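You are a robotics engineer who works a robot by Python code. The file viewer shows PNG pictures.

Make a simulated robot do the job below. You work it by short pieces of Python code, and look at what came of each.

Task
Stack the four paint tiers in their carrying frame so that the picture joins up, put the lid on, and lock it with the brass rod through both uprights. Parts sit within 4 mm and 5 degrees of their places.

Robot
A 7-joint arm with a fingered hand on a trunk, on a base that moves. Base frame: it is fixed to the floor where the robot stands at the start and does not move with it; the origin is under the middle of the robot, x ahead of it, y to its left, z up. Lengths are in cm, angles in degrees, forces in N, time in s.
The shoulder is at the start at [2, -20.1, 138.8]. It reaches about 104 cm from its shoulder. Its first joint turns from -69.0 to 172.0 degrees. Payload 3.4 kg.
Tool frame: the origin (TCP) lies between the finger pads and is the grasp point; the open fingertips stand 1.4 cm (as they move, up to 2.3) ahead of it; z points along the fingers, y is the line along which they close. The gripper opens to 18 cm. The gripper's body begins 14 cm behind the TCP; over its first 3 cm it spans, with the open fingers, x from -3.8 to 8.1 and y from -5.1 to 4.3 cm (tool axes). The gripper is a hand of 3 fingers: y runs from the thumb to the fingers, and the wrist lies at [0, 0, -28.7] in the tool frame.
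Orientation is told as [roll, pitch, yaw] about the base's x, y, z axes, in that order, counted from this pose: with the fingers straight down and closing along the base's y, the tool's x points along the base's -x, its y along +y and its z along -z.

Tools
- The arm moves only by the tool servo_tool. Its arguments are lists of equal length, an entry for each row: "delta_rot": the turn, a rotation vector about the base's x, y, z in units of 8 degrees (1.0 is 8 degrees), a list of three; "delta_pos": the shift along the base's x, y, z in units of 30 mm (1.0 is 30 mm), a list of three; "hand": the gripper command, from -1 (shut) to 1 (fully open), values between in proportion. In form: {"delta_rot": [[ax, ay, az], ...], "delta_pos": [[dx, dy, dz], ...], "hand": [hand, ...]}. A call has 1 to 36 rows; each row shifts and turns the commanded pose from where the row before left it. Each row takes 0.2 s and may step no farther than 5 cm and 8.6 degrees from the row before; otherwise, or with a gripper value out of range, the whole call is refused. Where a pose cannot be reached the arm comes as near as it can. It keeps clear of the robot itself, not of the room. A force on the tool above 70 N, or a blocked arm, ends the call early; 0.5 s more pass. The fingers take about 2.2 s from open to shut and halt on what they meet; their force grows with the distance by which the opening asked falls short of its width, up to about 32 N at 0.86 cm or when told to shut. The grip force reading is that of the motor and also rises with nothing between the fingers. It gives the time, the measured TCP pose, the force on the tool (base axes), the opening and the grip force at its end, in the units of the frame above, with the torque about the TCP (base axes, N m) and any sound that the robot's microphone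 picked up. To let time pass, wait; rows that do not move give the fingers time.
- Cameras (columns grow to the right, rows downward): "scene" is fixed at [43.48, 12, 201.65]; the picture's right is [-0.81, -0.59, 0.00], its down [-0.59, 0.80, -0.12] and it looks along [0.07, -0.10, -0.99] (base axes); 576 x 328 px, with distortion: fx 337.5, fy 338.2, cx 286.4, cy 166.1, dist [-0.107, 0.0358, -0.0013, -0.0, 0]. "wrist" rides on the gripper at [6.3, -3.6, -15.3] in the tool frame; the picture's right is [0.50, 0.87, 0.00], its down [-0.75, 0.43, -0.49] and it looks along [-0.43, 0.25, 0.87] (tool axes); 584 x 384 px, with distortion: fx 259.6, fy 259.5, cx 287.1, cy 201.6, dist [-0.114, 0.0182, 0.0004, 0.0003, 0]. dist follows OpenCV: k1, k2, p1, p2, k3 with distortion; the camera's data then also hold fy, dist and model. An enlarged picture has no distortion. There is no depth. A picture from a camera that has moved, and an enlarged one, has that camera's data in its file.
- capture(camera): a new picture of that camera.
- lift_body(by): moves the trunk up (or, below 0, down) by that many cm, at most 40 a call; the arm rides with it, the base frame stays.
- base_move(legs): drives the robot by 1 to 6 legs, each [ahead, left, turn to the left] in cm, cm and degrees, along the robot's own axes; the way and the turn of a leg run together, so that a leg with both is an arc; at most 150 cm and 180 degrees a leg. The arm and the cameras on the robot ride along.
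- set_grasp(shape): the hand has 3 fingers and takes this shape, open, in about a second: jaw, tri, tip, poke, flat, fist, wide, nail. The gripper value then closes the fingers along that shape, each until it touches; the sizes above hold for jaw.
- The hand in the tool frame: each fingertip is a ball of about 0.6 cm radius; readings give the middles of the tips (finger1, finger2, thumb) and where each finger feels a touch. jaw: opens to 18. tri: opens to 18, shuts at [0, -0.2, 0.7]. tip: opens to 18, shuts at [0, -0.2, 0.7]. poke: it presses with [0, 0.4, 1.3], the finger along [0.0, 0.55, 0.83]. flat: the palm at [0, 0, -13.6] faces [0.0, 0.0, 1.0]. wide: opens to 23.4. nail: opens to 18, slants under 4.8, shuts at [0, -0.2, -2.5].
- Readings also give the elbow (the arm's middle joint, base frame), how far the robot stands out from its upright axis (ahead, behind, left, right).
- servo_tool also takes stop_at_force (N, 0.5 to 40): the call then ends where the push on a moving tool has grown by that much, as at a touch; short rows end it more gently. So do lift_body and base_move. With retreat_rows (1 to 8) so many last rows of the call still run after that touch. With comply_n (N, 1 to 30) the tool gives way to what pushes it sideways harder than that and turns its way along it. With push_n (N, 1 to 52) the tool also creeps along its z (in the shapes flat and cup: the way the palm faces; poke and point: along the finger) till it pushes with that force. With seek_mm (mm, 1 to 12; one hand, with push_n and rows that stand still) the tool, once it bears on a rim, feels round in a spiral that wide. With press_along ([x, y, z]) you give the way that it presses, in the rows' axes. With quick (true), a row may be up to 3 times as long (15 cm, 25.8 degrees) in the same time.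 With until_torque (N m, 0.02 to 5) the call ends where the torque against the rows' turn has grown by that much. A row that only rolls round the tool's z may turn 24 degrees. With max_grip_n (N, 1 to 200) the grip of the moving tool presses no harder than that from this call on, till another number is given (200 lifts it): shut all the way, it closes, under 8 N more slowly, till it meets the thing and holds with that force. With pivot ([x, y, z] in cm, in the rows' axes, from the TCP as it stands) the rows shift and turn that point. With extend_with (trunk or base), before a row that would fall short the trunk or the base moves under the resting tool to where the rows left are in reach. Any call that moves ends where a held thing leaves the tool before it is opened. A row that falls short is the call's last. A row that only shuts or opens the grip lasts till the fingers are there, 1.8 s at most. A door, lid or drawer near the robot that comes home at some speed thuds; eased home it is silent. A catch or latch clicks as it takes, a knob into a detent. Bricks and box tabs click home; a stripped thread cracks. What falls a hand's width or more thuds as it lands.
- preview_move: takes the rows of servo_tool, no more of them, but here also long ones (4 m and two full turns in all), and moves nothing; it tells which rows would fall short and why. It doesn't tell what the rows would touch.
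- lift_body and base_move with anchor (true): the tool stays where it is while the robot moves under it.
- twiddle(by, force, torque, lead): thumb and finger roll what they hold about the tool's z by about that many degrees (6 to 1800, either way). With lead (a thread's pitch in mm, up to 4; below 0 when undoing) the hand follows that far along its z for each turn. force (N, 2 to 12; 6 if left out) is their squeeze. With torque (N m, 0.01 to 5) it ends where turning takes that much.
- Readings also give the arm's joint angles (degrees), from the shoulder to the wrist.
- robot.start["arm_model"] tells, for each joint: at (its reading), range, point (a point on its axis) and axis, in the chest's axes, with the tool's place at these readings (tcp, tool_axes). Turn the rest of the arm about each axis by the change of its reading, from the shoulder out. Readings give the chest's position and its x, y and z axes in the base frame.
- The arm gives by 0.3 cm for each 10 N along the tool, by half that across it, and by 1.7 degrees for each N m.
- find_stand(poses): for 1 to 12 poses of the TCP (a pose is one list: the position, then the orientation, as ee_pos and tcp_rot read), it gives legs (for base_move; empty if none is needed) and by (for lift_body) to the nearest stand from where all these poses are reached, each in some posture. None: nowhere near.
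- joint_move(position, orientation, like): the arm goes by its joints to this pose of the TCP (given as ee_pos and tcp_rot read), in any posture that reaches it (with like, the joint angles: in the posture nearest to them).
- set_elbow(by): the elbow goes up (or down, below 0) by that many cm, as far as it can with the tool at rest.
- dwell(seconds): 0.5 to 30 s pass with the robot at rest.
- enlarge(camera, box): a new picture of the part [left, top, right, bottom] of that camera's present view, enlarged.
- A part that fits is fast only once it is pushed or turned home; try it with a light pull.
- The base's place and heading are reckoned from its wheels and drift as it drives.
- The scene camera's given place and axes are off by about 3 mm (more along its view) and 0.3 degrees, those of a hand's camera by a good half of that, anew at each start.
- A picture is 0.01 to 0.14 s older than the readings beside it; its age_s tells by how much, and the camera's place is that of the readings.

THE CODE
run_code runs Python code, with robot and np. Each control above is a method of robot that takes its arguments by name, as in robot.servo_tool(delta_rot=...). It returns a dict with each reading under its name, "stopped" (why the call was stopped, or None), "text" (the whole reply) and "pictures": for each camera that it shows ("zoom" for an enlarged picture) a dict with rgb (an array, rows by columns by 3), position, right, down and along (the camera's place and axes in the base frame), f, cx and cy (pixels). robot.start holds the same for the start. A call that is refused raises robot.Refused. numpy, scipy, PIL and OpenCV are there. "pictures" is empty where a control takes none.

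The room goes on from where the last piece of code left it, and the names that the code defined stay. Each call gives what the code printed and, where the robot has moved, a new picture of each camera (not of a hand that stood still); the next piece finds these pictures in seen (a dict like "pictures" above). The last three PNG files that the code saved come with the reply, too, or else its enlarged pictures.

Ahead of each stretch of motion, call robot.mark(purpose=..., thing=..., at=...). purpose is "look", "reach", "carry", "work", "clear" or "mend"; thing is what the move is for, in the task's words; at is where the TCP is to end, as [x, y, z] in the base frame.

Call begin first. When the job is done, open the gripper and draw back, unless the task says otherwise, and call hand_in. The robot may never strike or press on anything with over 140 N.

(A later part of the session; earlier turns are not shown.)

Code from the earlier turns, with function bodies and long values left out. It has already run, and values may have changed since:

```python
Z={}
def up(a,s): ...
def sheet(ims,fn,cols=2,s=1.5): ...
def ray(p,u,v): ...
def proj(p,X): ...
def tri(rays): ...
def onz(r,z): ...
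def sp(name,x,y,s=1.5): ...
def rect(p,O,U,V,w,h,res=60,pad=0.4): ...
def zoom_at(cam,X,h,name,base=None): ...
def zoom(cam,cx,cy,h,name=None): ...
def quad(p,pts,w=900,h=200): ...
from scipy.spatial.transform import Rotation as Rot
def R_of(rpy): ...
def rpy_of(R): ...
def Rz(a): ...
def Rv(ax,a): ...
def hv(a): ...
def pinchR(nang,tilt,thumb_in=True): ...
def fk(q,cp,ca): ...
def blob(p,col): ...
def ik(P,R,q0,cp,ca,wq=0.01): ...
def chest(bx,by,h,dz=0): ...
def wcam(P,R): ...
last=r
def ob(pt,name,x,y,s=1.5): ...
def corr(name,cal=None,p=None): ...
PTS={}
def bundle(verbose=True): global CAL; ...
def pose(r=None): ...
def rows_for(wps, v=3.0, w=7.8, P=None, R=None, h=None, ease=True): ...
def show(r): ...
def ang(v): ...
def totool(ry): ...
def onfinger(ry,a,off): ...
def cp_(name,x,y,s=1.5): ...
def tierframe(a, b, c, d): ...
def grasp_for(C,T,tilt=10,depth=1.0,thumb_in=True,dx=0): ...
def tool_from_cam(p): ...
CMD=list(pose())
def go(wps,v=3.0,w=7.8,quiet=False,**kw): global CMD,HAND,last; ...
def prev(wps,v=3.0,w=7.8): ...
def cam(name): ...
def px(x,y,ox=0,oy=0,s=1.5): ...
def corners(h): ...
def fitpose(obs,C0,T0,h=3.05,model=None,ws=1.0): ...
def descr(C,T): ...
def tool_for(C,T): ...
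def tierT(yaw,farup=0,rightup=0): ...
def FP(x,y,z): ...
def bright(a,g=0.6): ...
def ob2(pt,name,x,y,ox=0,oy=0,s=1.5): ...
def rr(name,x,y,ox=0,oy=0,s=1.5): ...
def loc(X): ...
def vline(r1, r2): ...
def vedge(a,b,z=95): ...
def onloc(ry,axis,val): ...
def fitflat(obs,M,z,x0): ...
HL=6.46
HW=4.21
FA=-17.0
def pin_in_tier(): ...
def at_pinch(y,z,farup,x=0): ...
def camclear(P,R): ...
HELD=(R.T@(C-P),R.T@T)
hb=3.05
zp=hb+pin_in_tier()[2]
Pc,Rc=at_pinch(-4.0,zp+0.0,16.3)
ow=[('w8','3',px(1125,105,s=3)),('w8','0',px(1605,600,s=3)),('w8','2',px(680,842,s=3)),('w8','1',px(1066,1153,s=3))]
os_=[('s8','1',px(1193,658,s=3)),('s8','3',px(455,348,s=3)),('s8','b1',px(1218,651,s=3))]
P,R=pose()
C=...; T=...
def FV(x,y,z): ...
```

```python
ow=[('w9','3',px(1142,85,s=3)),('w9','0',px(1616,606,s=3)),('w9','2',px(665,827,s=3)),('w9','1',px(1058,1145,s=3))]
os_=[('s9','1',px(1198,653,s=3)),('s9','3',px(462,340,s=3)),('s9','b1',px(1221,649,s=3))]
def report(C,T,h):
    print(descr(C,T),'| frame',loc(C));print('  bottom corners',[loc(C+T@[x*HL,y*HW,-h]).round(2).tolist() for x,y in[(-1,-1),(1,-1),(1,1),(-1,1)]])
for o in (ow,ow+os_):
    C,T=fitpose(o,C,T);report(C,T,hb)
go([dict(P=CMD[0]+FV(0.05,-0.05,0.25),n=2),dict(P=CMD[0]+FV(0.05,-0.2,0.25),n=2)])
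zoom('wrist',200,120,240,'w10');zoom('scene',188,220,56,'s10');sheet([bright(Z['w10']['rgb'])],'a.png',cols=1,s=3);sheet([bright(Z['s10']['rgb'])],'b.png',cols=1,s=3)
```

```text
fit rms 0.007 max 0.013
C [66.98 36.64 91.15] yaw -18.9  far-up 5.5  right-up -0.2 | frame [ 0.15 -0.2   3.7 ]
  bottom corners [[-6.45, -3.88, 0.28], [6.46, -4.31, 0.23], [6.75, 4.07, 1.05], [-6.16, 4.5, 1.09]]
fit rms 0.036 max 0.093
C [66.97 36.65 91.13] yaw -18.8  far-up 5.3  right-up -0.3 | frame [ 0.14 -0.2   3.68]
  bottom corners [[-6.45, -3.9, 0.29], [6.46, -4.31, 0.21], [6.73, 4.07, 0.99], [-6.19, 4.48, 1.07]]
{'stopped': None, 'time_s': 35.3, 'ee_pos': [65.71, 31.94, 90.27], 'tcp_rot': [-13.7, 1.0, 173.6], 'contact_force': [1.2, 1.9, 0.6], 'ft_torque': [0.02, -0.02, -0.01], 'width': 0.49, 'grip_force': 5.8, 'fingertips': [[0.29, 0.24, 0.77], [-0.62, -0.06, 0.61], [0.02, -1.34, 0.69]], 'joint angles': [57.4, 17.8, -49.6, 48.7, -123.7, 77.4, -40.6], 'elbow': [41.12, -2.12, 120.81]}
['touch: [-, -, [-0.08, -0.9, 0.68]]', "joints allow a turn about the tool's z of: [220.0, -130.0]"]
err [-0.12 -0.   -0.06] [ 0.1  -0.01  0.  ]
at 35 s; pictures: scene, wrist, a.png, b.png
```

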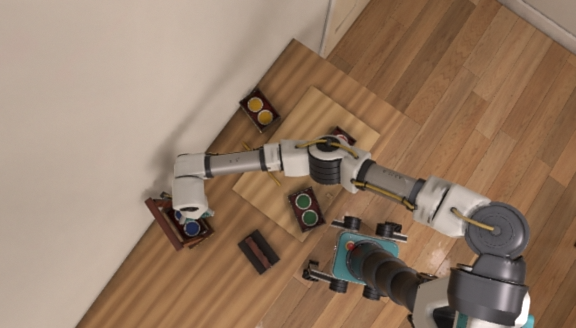

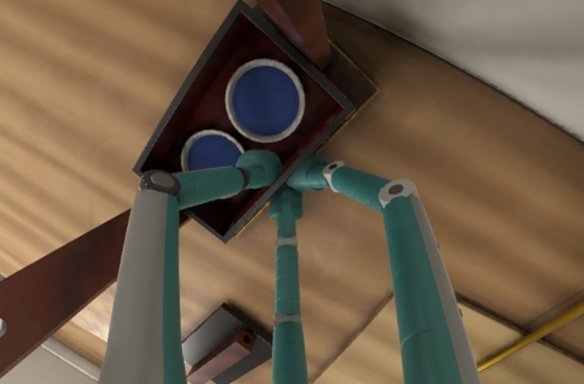

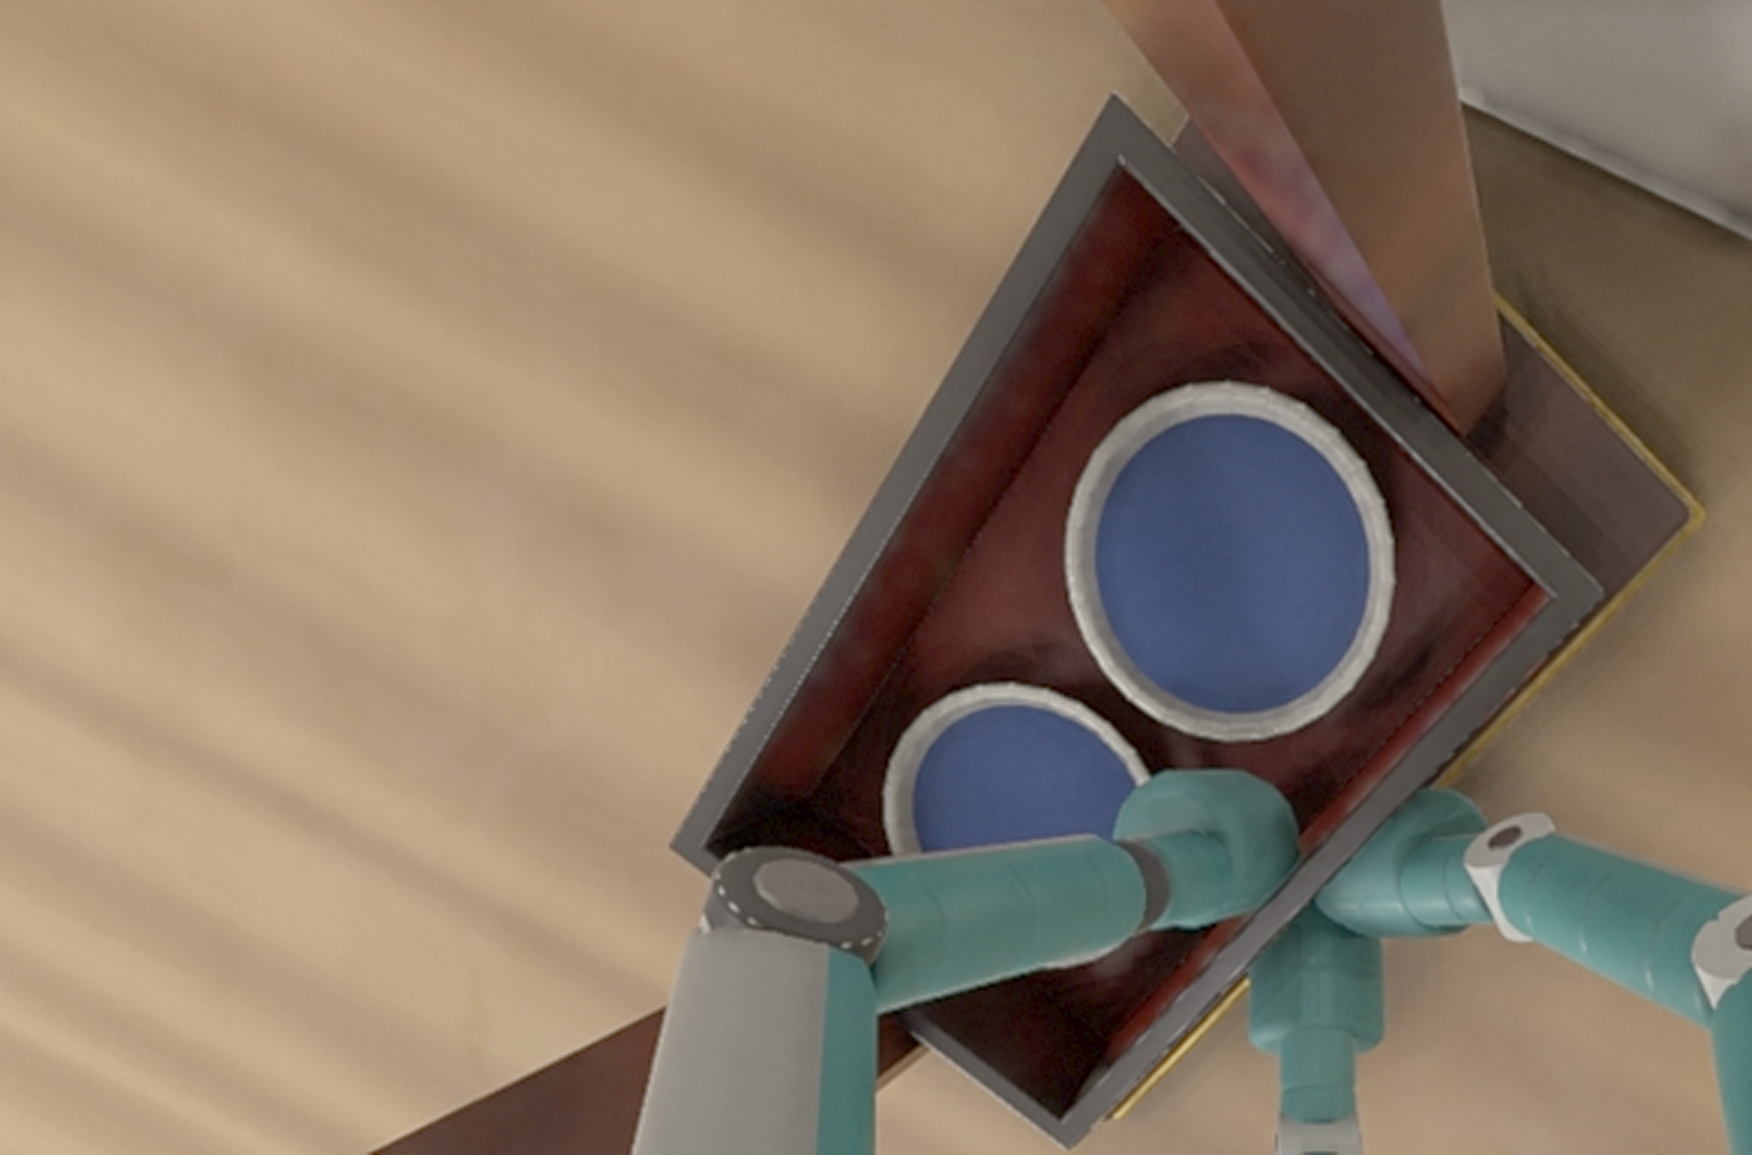

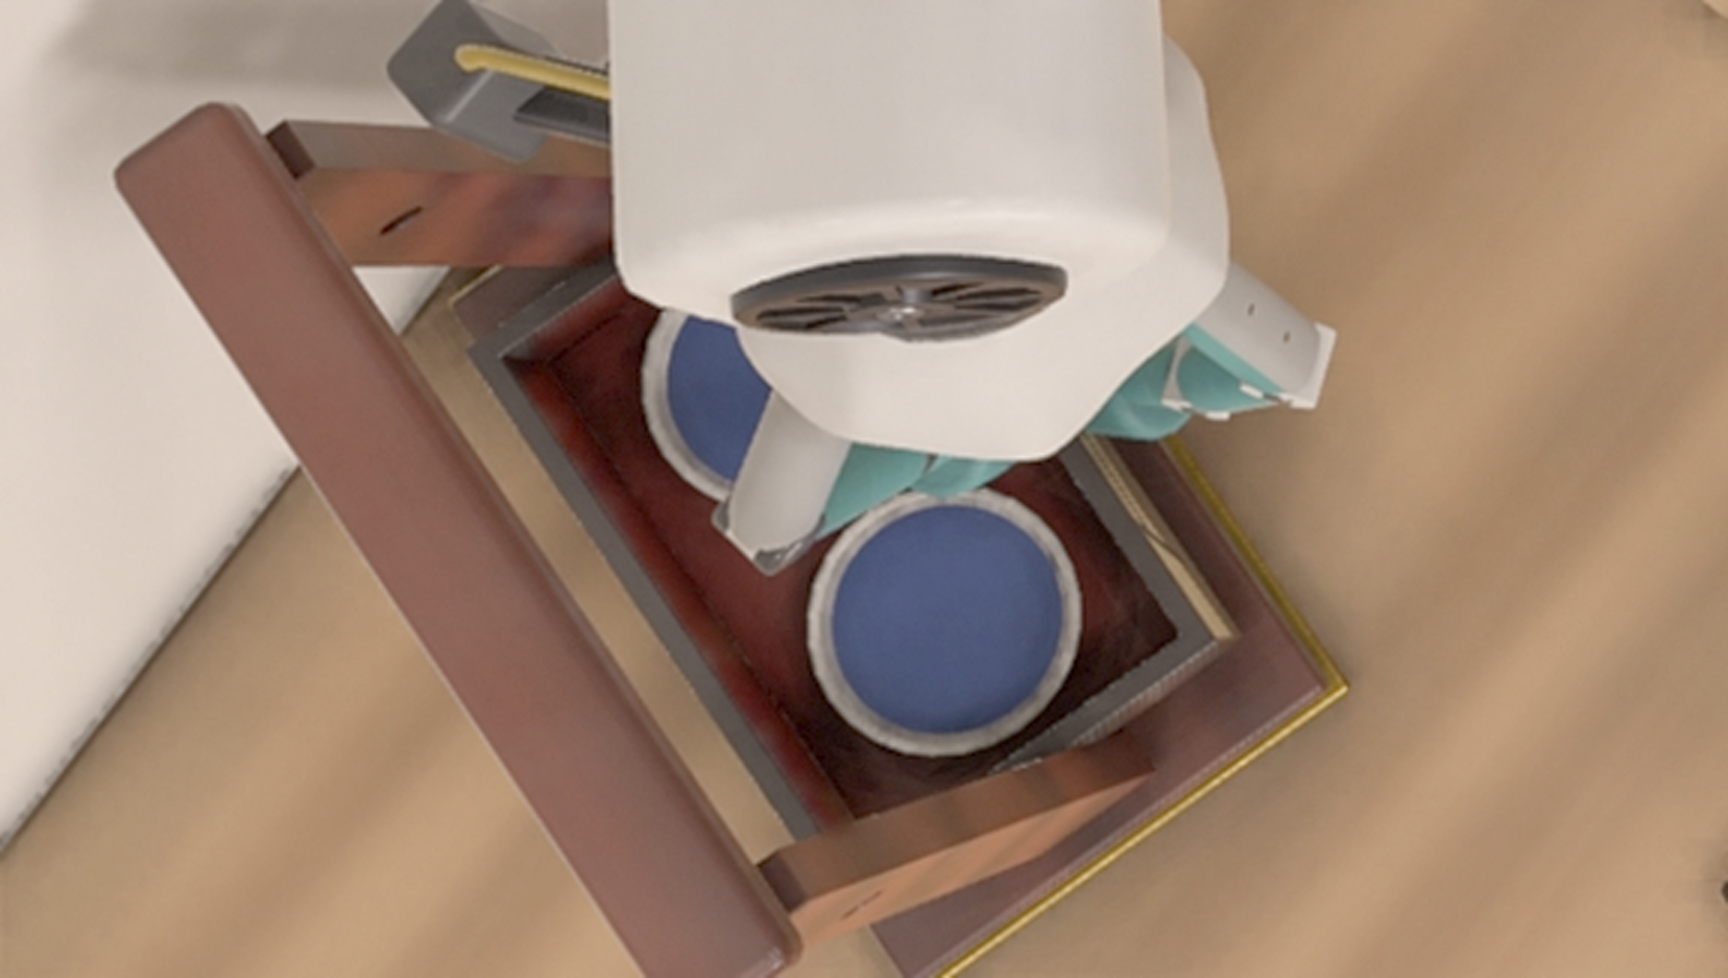

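```python
ow=[('w10','3',px(1113,90,s=3)),('w10','0',px(1606,593,s=3)),('w10','2',px(668,847,s=3)),('w10','1',px(1069,1151,s=3))]
os_=[('s10','1',px(1215,640,s=3)),('s10','3',px(468,349,s=3)),('s10','b1',px(1238,636,s=3))]
C,T=fitpose(ow+os_,C,T);report(C,T,hb)
robot.mark(purpose='clear',thing='blue paint tier',at=[float(x) for x in CMD[0]])
go([dict(h=-0.72,n=1),dict(n=1)],max_grip_n=200)
zoom('wrist',200,120,240,'w11');zoom('scene',188,220,56,'s11');sheet([bright(Z['w11']['rgb'])],'a.png',cols=1,s=3);sheet([bright(Z['s11']['rgb'])],'b.png',cols=1,s=3)
```

```text
fit rms 0.065 max 0.178
C [66.81 36.53 91.22] yaw -16.9  far-up 5.8  right-up 0.1 | frame [ 0.02 -0.36  3.77]
  bottom corners [[-6.42, -4.25, 0.3], [6.5, -4.23, 0.33], [6.48, 4.14, 1.17], [-6.44, 4.12, 1.14]]
{'stopped': None, 'time_s': 36.8, 'ee_pos': [65.68, 31.94, 90.3], 'tcp_rot': [-13.2, 1.2, 173.7], 'contact_force': [0.6, 0.9, -1.0], 'ft_torque': [0.01, -0.02, -0.02], 'width': 2.39, 'grip_force': 0.1, 'fingertips': [[1.6, 0.86, 0.88], [-1.56, 0.88, 0.66], [0.0, -1.9, 0.62]], 'joint angles': [57.6, 17.8, -49.9, 48.8, -124.0, 77.6, -40.4], 'elbow': [41.7, -2.11, 120.43]}
['mean force: [0.86, 0.94, -0.25]', "joints allow a turn about the tool's z of: [220.0, -130.0]"]
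err [-0.15 -0.   -0.03] [-0.42 -0.15  0.09]
at 37 s; pictures: scene, wrist, a.png, b.png
```

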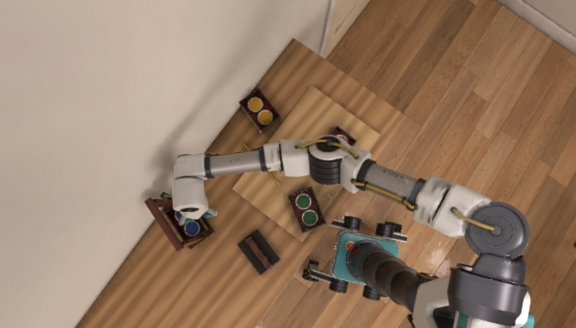

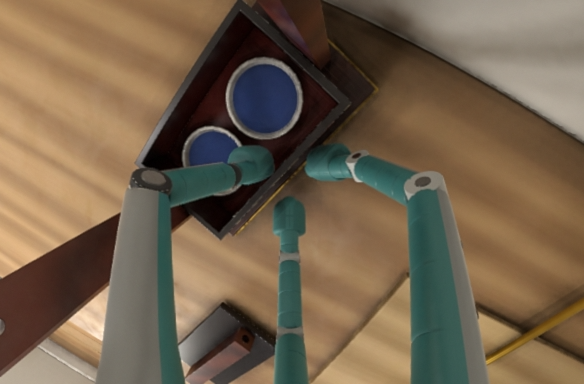

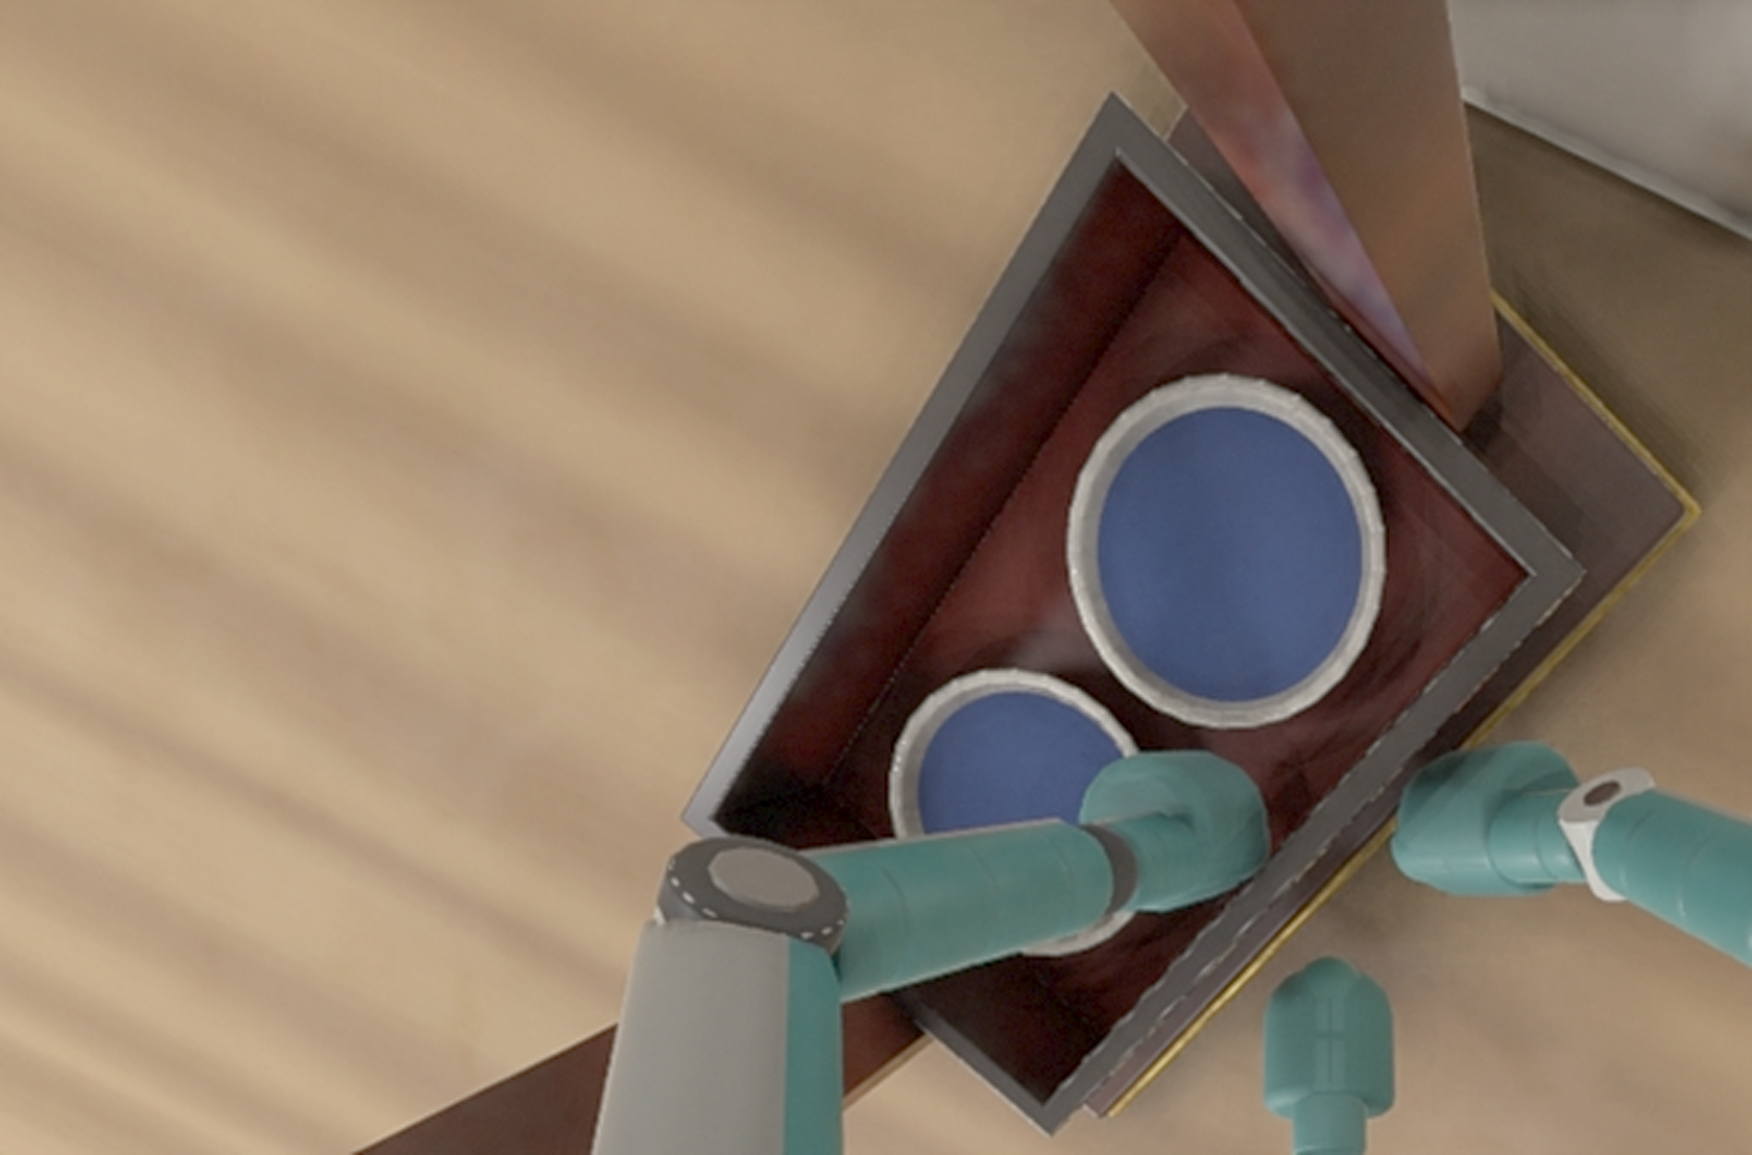

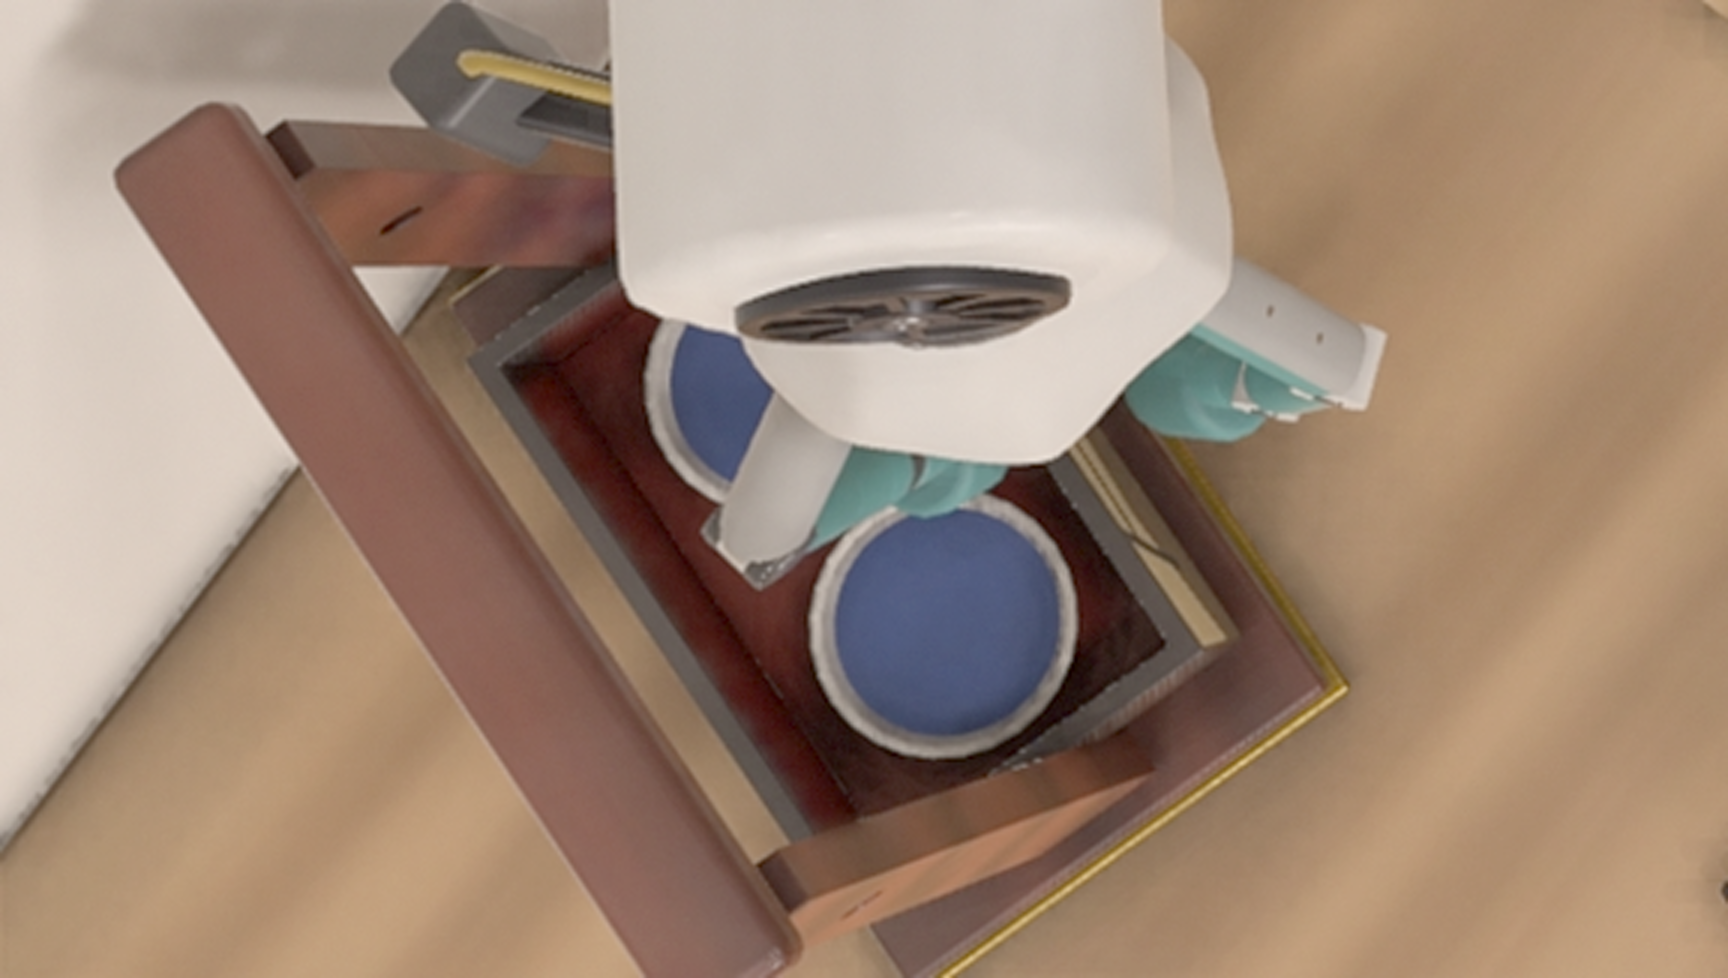

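```python
ow=[('w11','3',px(1112,89,s=3)),('w11','0',px(1585,571,s=3)),('w11','2',px(680,820,s=3)),('w11','1',px(1051,1138,s=3))]
os_=[('s11','1',px(1204,647,s=3)),('s11','3',px(466,361,s=3)),('s11','b1',px(1231,641,s=3))]
for o in(ow,ow+os_):
    C,T=fitpose(o,C,T);report(C,T,hb)
Cg,Tg=tierframe(PTS['g3'],PTS['g0'],PTS['g1'],PTS['g2']);print(descr(Cg,Tg),PTS['g0']-PTS['gb0'])
Cr,Tr=tierframe(PTS['r2'],PTS['r1'],PTS['r0'],PTS['r3']);print(descr(Cr,Tr))
Cy,Ty=tierframe(PTS['y2'],PTS['y1'],PTS['y0'],PTS['y3']);print(descr(Cy,Ty),PTS['y1']-PTS['yb1'],PTS['y0']-PTS['yb0'])
```

```text
fit rms 0.001 max 0.001
C [67.06 36.96 90.8 ] yaw -17.0  far-up 0.3  right-up -0.0 | frame [0.13 0.12 3.35]
  bottom corners [[-6.33, -4.07, 0.28], [6.59, -4.07, 0.27], [6.59, 4.35, 0.32], [-6.33, 4.35, 0.33]]
fit rms 0.099 max 0.234
C [67.   36.91 90.71] yaw -16.9  far-up 1.3  right-up -0.2 | frame [0.09 0.06 3.26]
  bottom corners [[-6.37, -4.09, 0.15], [6.55, -4.07, 0.1], [6.53, 4.35, 0.29], [-6.39, 4.33, 0.33]]
C [37.45  9.54 90.98] yaw -31.0  far-up -0.4  right-up -0.3 [-0.04 -0.06  3.85]
C [ 42.02 -12.62  90.12] yaw -91.4  far-up 0.3  right-up 0.3
C [70.58 -7.93 89.74] yaw 164.7  far-up -0.1  right-up 0.2 [ 0.   -0.05  3.4 ] [-0.06  0.    3.46]
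at 37 s; pictures: none, as the robot has not moved
```

```python
STACK=[dict(C=FP(0.11,0.13,3.33),top=3.33)]
PIN=np.array([0,-0.36,0.65])
Pg,Rg=grasp_for(Cg,Rz(ang(Tg[:,0])),tilt=9,depth=1.25)
P,R=CMD
def slerp(Ra,Rb,t): return Rot.from_rotvec(Rot.from_matrix(Rb@Ra.T).as_rotvec()*t).as_matrix()@Ra
Pup=Pg+[0,0,5]
wps=[dict(P=P+FV(0,-0.35,2.4),n=3),dict(P=P+FV(-1,-3,4.6),R=slerp(R,Rg,.05),n=2),dict(P=P+FV(-5,-9,7),R=slerp(R,Rg,.25),n=3),dict(P=Pup+[4,2.5,1.8],R=slerp(R,Rg,.9),n=9),dict(P=Pup,R=Rg,n=3)]
prev(wps)
robot.mark(purpose='clear',thing='blue paint tier',at=[float(x) for x in wps[1]['P']])
```

```text
20 rows
every row is in reach
fingertips at the last pose, as now bent (base frame): [[36.1, 4.3, 94.4], [33.3, 5.9, 94.5], [36.1, 7.5, 94.9]]
at 37 s; pictures: scene, wrist
```

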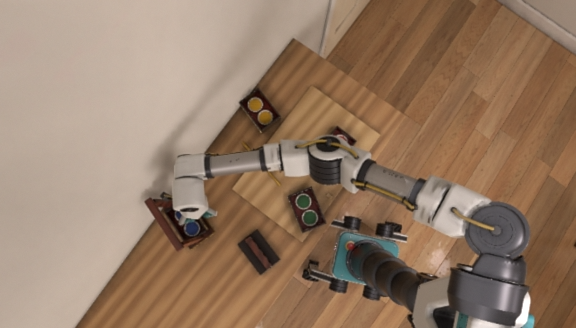

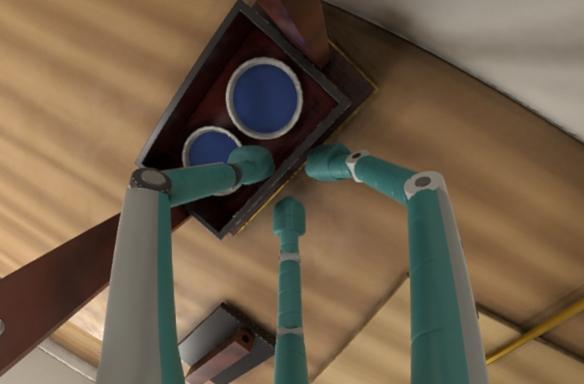

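```python
w1=[dict(P=P+FV(0,0.15,0.7),n=1),dict(P=P+FV(0,0.1,2.2),n=2),dict(P=P+FV(-1,-2.6,4.6),R=slerp(R,Rg,.05),n=2)]
go(w1,quiet=True)
robot.mark(purpose='reach',thing='green paint tier (second from the bottom)',at=[float(x) for x in Pg])
go(wps[2:])
zoom('wrist',262,125,230,'w12');zoom('scene',188,220,56,'s12');sheet([bright(Z['w12']['rgb'])],'a.png',cols=1,s=3);sheet([bright(Z['s12']['rgb'])],'b.png',cols=1,s=3)
```

```text
err [ 0.09  0.11 -0.17] [-0.19 -0.07  0.13]
{'stopped': None, 'time_s': 41.8, 'ee_pos': [35.32, 5.75, 95.25], 'tcp_rot': [-9.0, 0.1, 149.2], 'contact_force': [-0.7, -0.7, -0.5], 'ft_torque': [0.01, -0.01, 0.02], 'width': 2.35, 'grip_force': 0.0, 'fingertips': [[1.59, 0.98, 0.84], [-1.56, 0.88, 0.66], [0.0, -1.9, 0.62]], 'joint angles': [25.7, 63.7, -44.7, 132.9, -121.7, 86.4, 22.0], 'elbow': [30.86, -33.15, 123.07]}
["joints allow a turn about the tool's z of: [180.0, -200.0]"]
err [ 0.15  0.02 -0.07] [-0.05 -0.09  0.21]
at 42 s; pictures: scene, wrist, a.png, b.png
```

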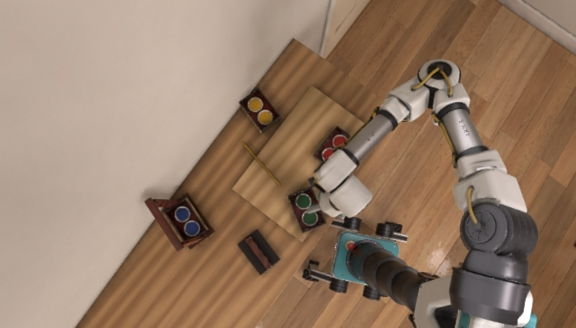

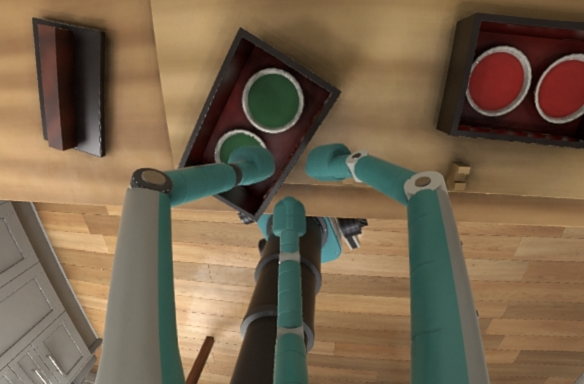

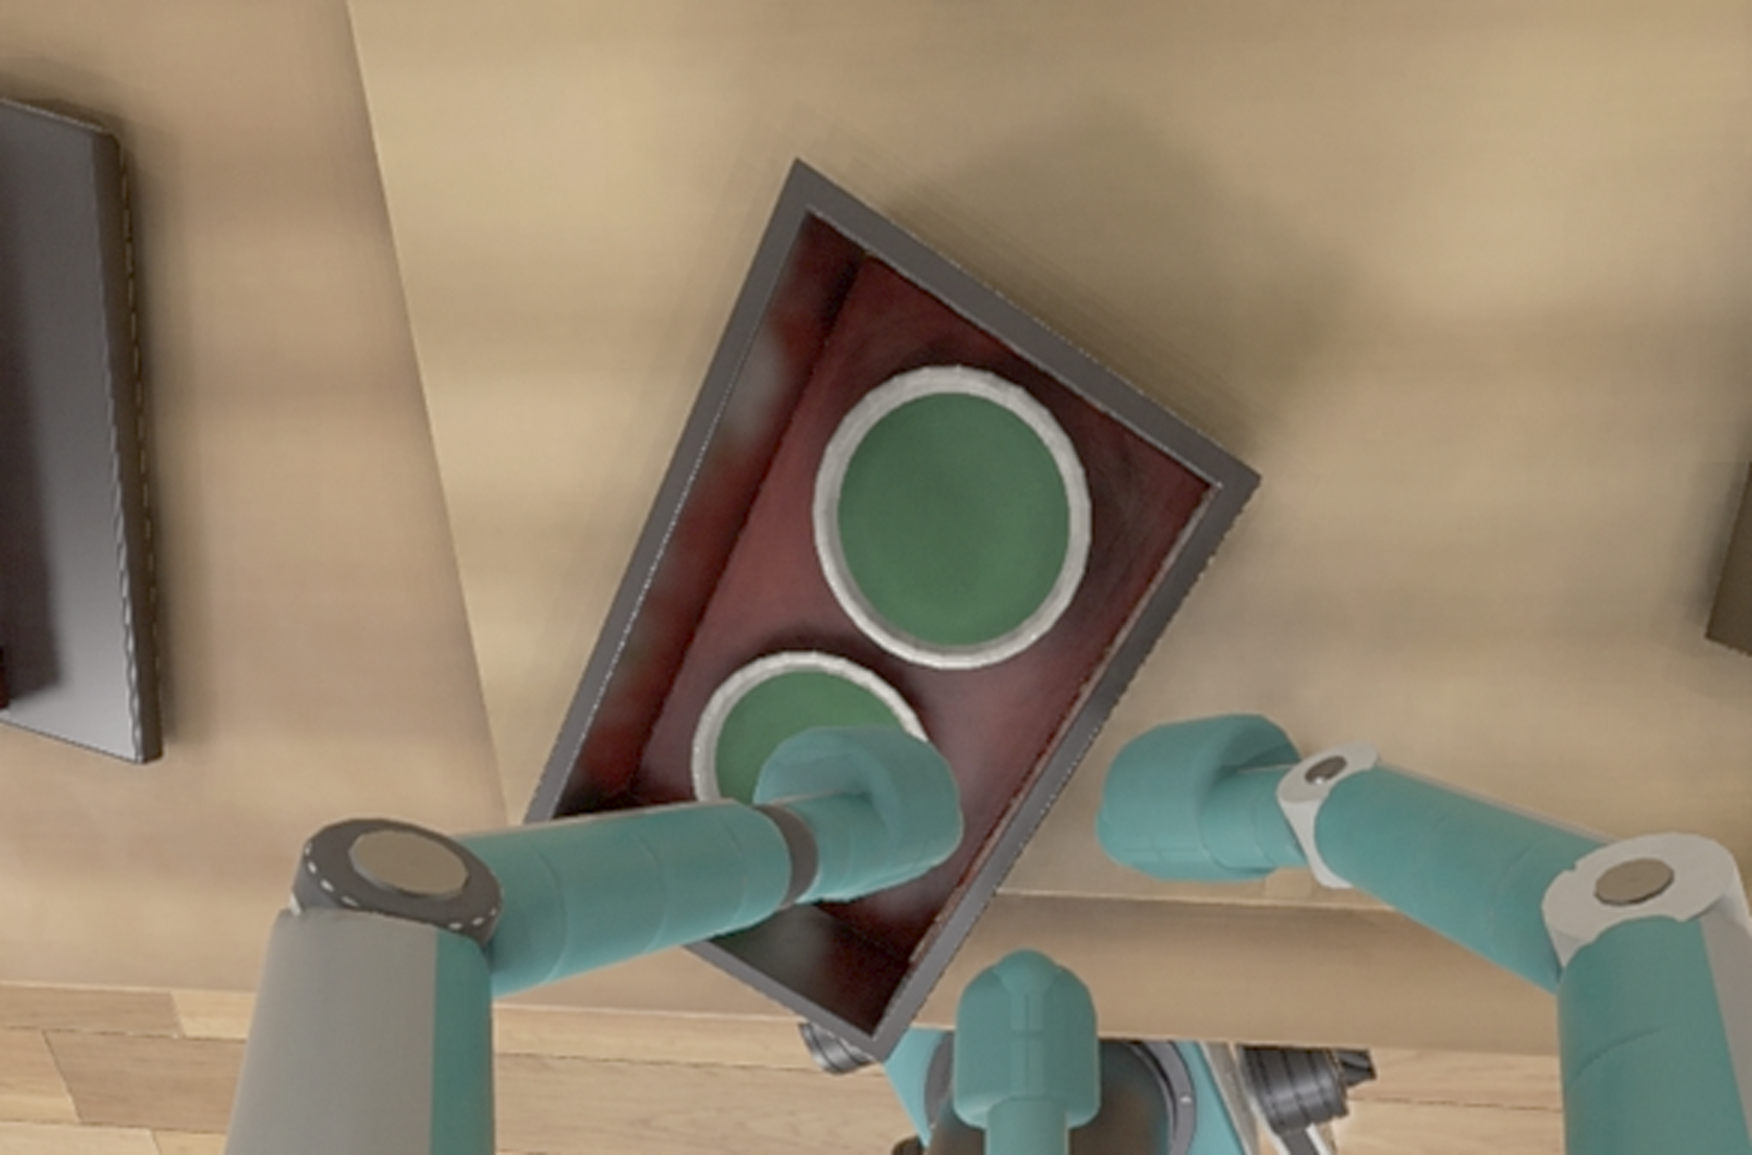

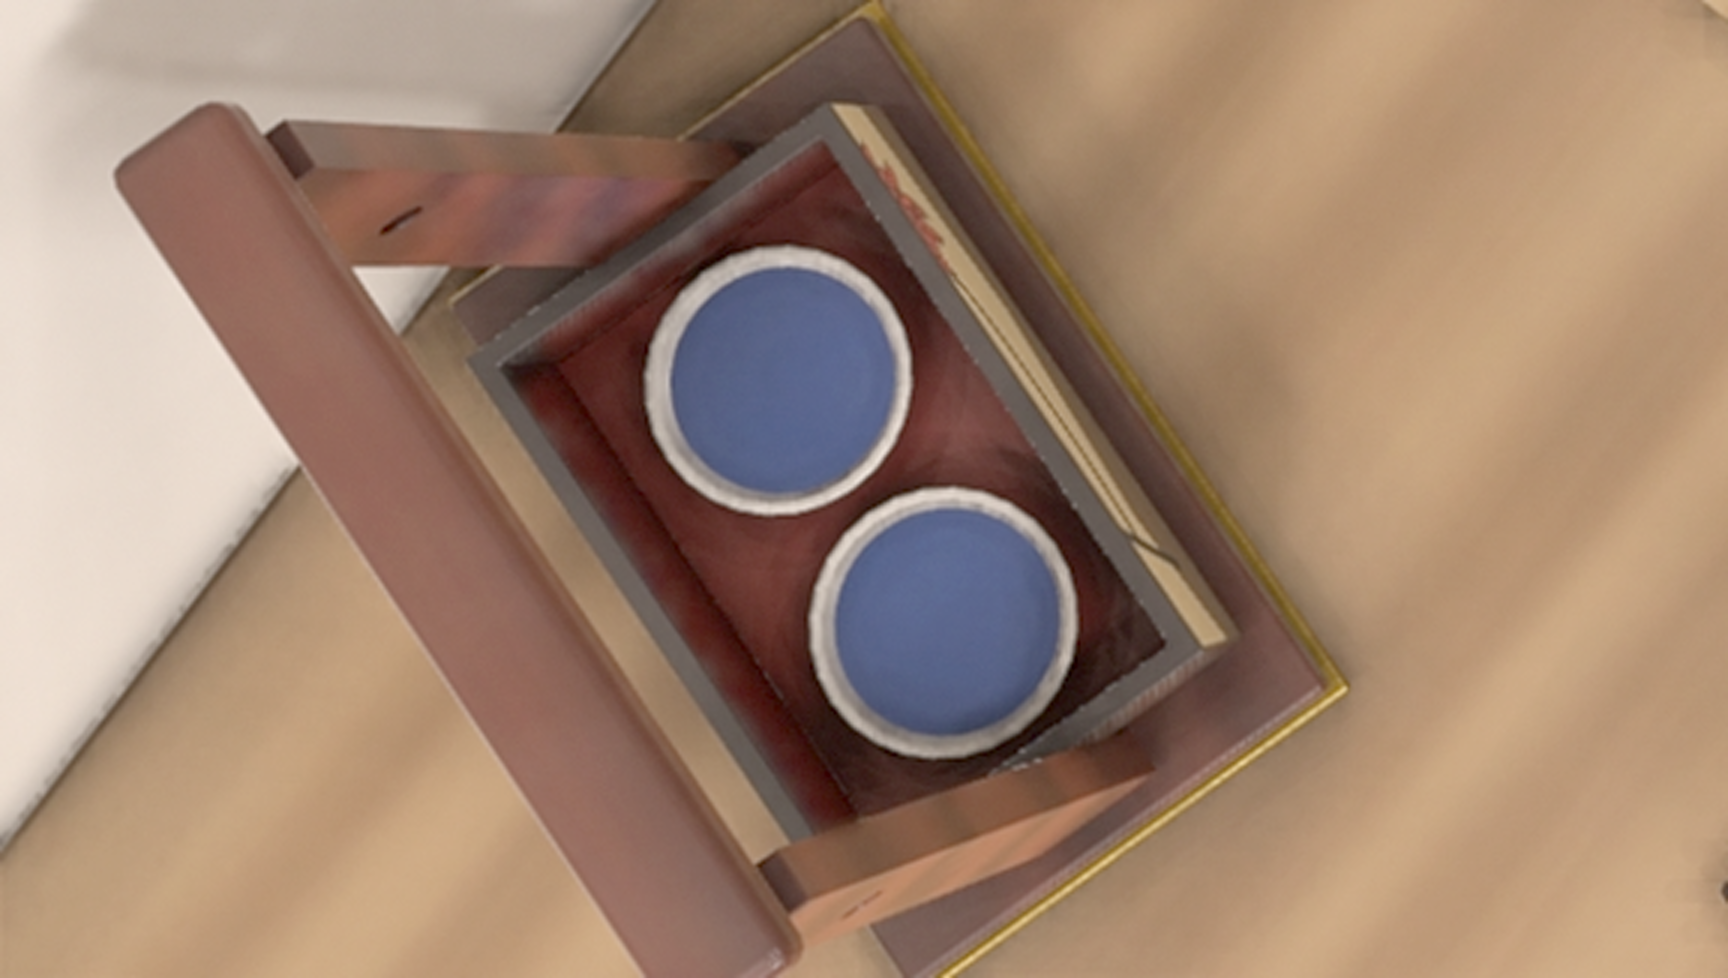

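```python
M=corners(3.85)
x=fitflat([('w12','3',px(796,157,s=3)),('w12','0',px(1262,476,s=3)),('w12','1',px(882,1063,s=3))],M,None,[37.45,9.54,-31,91])
Cg=np.array([x[0],x[1],x[3]]);Tg=Rz(x[2])
assert np.linalg.norm(Cg-[37.45,9.54,90.98])<0.8
Pg,Rg=grasp_for(Cg,Tg,tilt=9,depth=1.25);print(Pg)
e=pose()[0]-CMD[0]
go([dict(P=Pg+[0,0,2.3]-e*.5,R=Rg,n=2),dict(P=Pg-e*.5,n=3)],stop_at_force=4)
if not last['stopped']:
    go([dict(h=-1,n=1),dict(n=2)],max_grip_n=18)
    robot.mark(purpose='carry',thing='green paint tier',at=[float(x) for x in Pg+[1,0.5,3]])
    go([dict(P=Pg+[0,0,1],n=2),dict(P=Pg+[1,0.5,3],R=pinchR(ang(Tg[:,0])-90+2,11),n=3)])
zoom('wrist',250,125,250,'w13');zoom('scene',307,209,56,'s13');sheet([bright(Z['w13']['rgb'])],'a.png',cols=1,s=3);sheet([bright(Z['s13']['rgb'])],'b.png',cols=1,s=3)
```

```text
rms 0.009 [ 37.6    9.64 -31.09  91.06]
[35.31  5.84 90.4 ]
{'stopped': None, 'time_s': 44.2, 'ee_pos': [35.16, 5.93, 90.28], 'tcp_rot': [-8.9, 0.0, 149.2], 'contact_force': [0.1, -0.7, -0.1], 'ft_torque': [0.02, 0.03, 0.01], 'width': 2.35, 'grip_force': 0.0, 'fingertips': [[1.59, 0.98, 0.84], [-1.56, 0.88, 0.66], [0.0, -1.9, 0.62]], 'joint angles': [22.0, 62.1, -47.5, 128.7, -127.3, 81.5, 20.3], 'elbow': [29.91, -33.09, 121.28]}
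["joints allow a turn about the tool's z of: [200.0, -200.0]"]
err [-0.07  0.1  -0.15] [-0.09  0.05  0.29]
{'stopped': None, 'time_s': 46.3, 'ee_pos': [35.16, 5.94, 90.26], 'tcp_rot': [-8.9, 0.0, 149.2], 'contact_force': [0.2, 0.9, 0.7], 'ft_torque': [-0.03, 0.0, 0.0], 'width': 0.36, 'grip_force': 17.4, 'fingertips': [[0.3, 0.51, 0.75], [-0.39, 0.48, 0.53], [0.01, -0.73, 0.72]], 'joint angles': [22.0, 62.0, -47.5, 128.7, -127.3, 81.7, 20.3], 'elbow': [30.0, -33.22, 121.03]}
['mean force: [-0.05, -0.19, 0.26]', 'touch: [-, -, [0.06, -0.41, 0.63]]', "joints allow a turn about the tool's z of: [200.0, -200.0]"]
err [-0.07  0.11 -0.17] [-0.09  0.05  0.29]
{'stopped': None, 'time_s': 47.7, 'ee_pos': [36.12, 6.34, 93.35], 'tcp_rot': [-10.5, 0.0, 151.0], 'contact_force': [0.7, -0.1, -1.5], 'ft_torque': [-0.03, 0.01, -0.01], 'width': 0.36, 'grip_force': 17.9, 'fingertips': [[0.3, 0.51, 0.75], [-0.39, 0.48, 0.53], [0.01, -0.73, 0.72]], 'joint angles': [24.2, 63.6, -45.5, 130.5, -123.6, 82.3, 18.5], 'elbow': [30.37, -33.06, 122.71]}
['touch: [-, -, [-0.01, -0.4, 0.54]]', "joints allow a turn about the tool's z of: [190.0, -200.0]"]
err [-0.19 -0.   -0.05] [-0.44  0.24  0.09]
at 48 s; pictures: scene, wrist, a.png, b.png
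```

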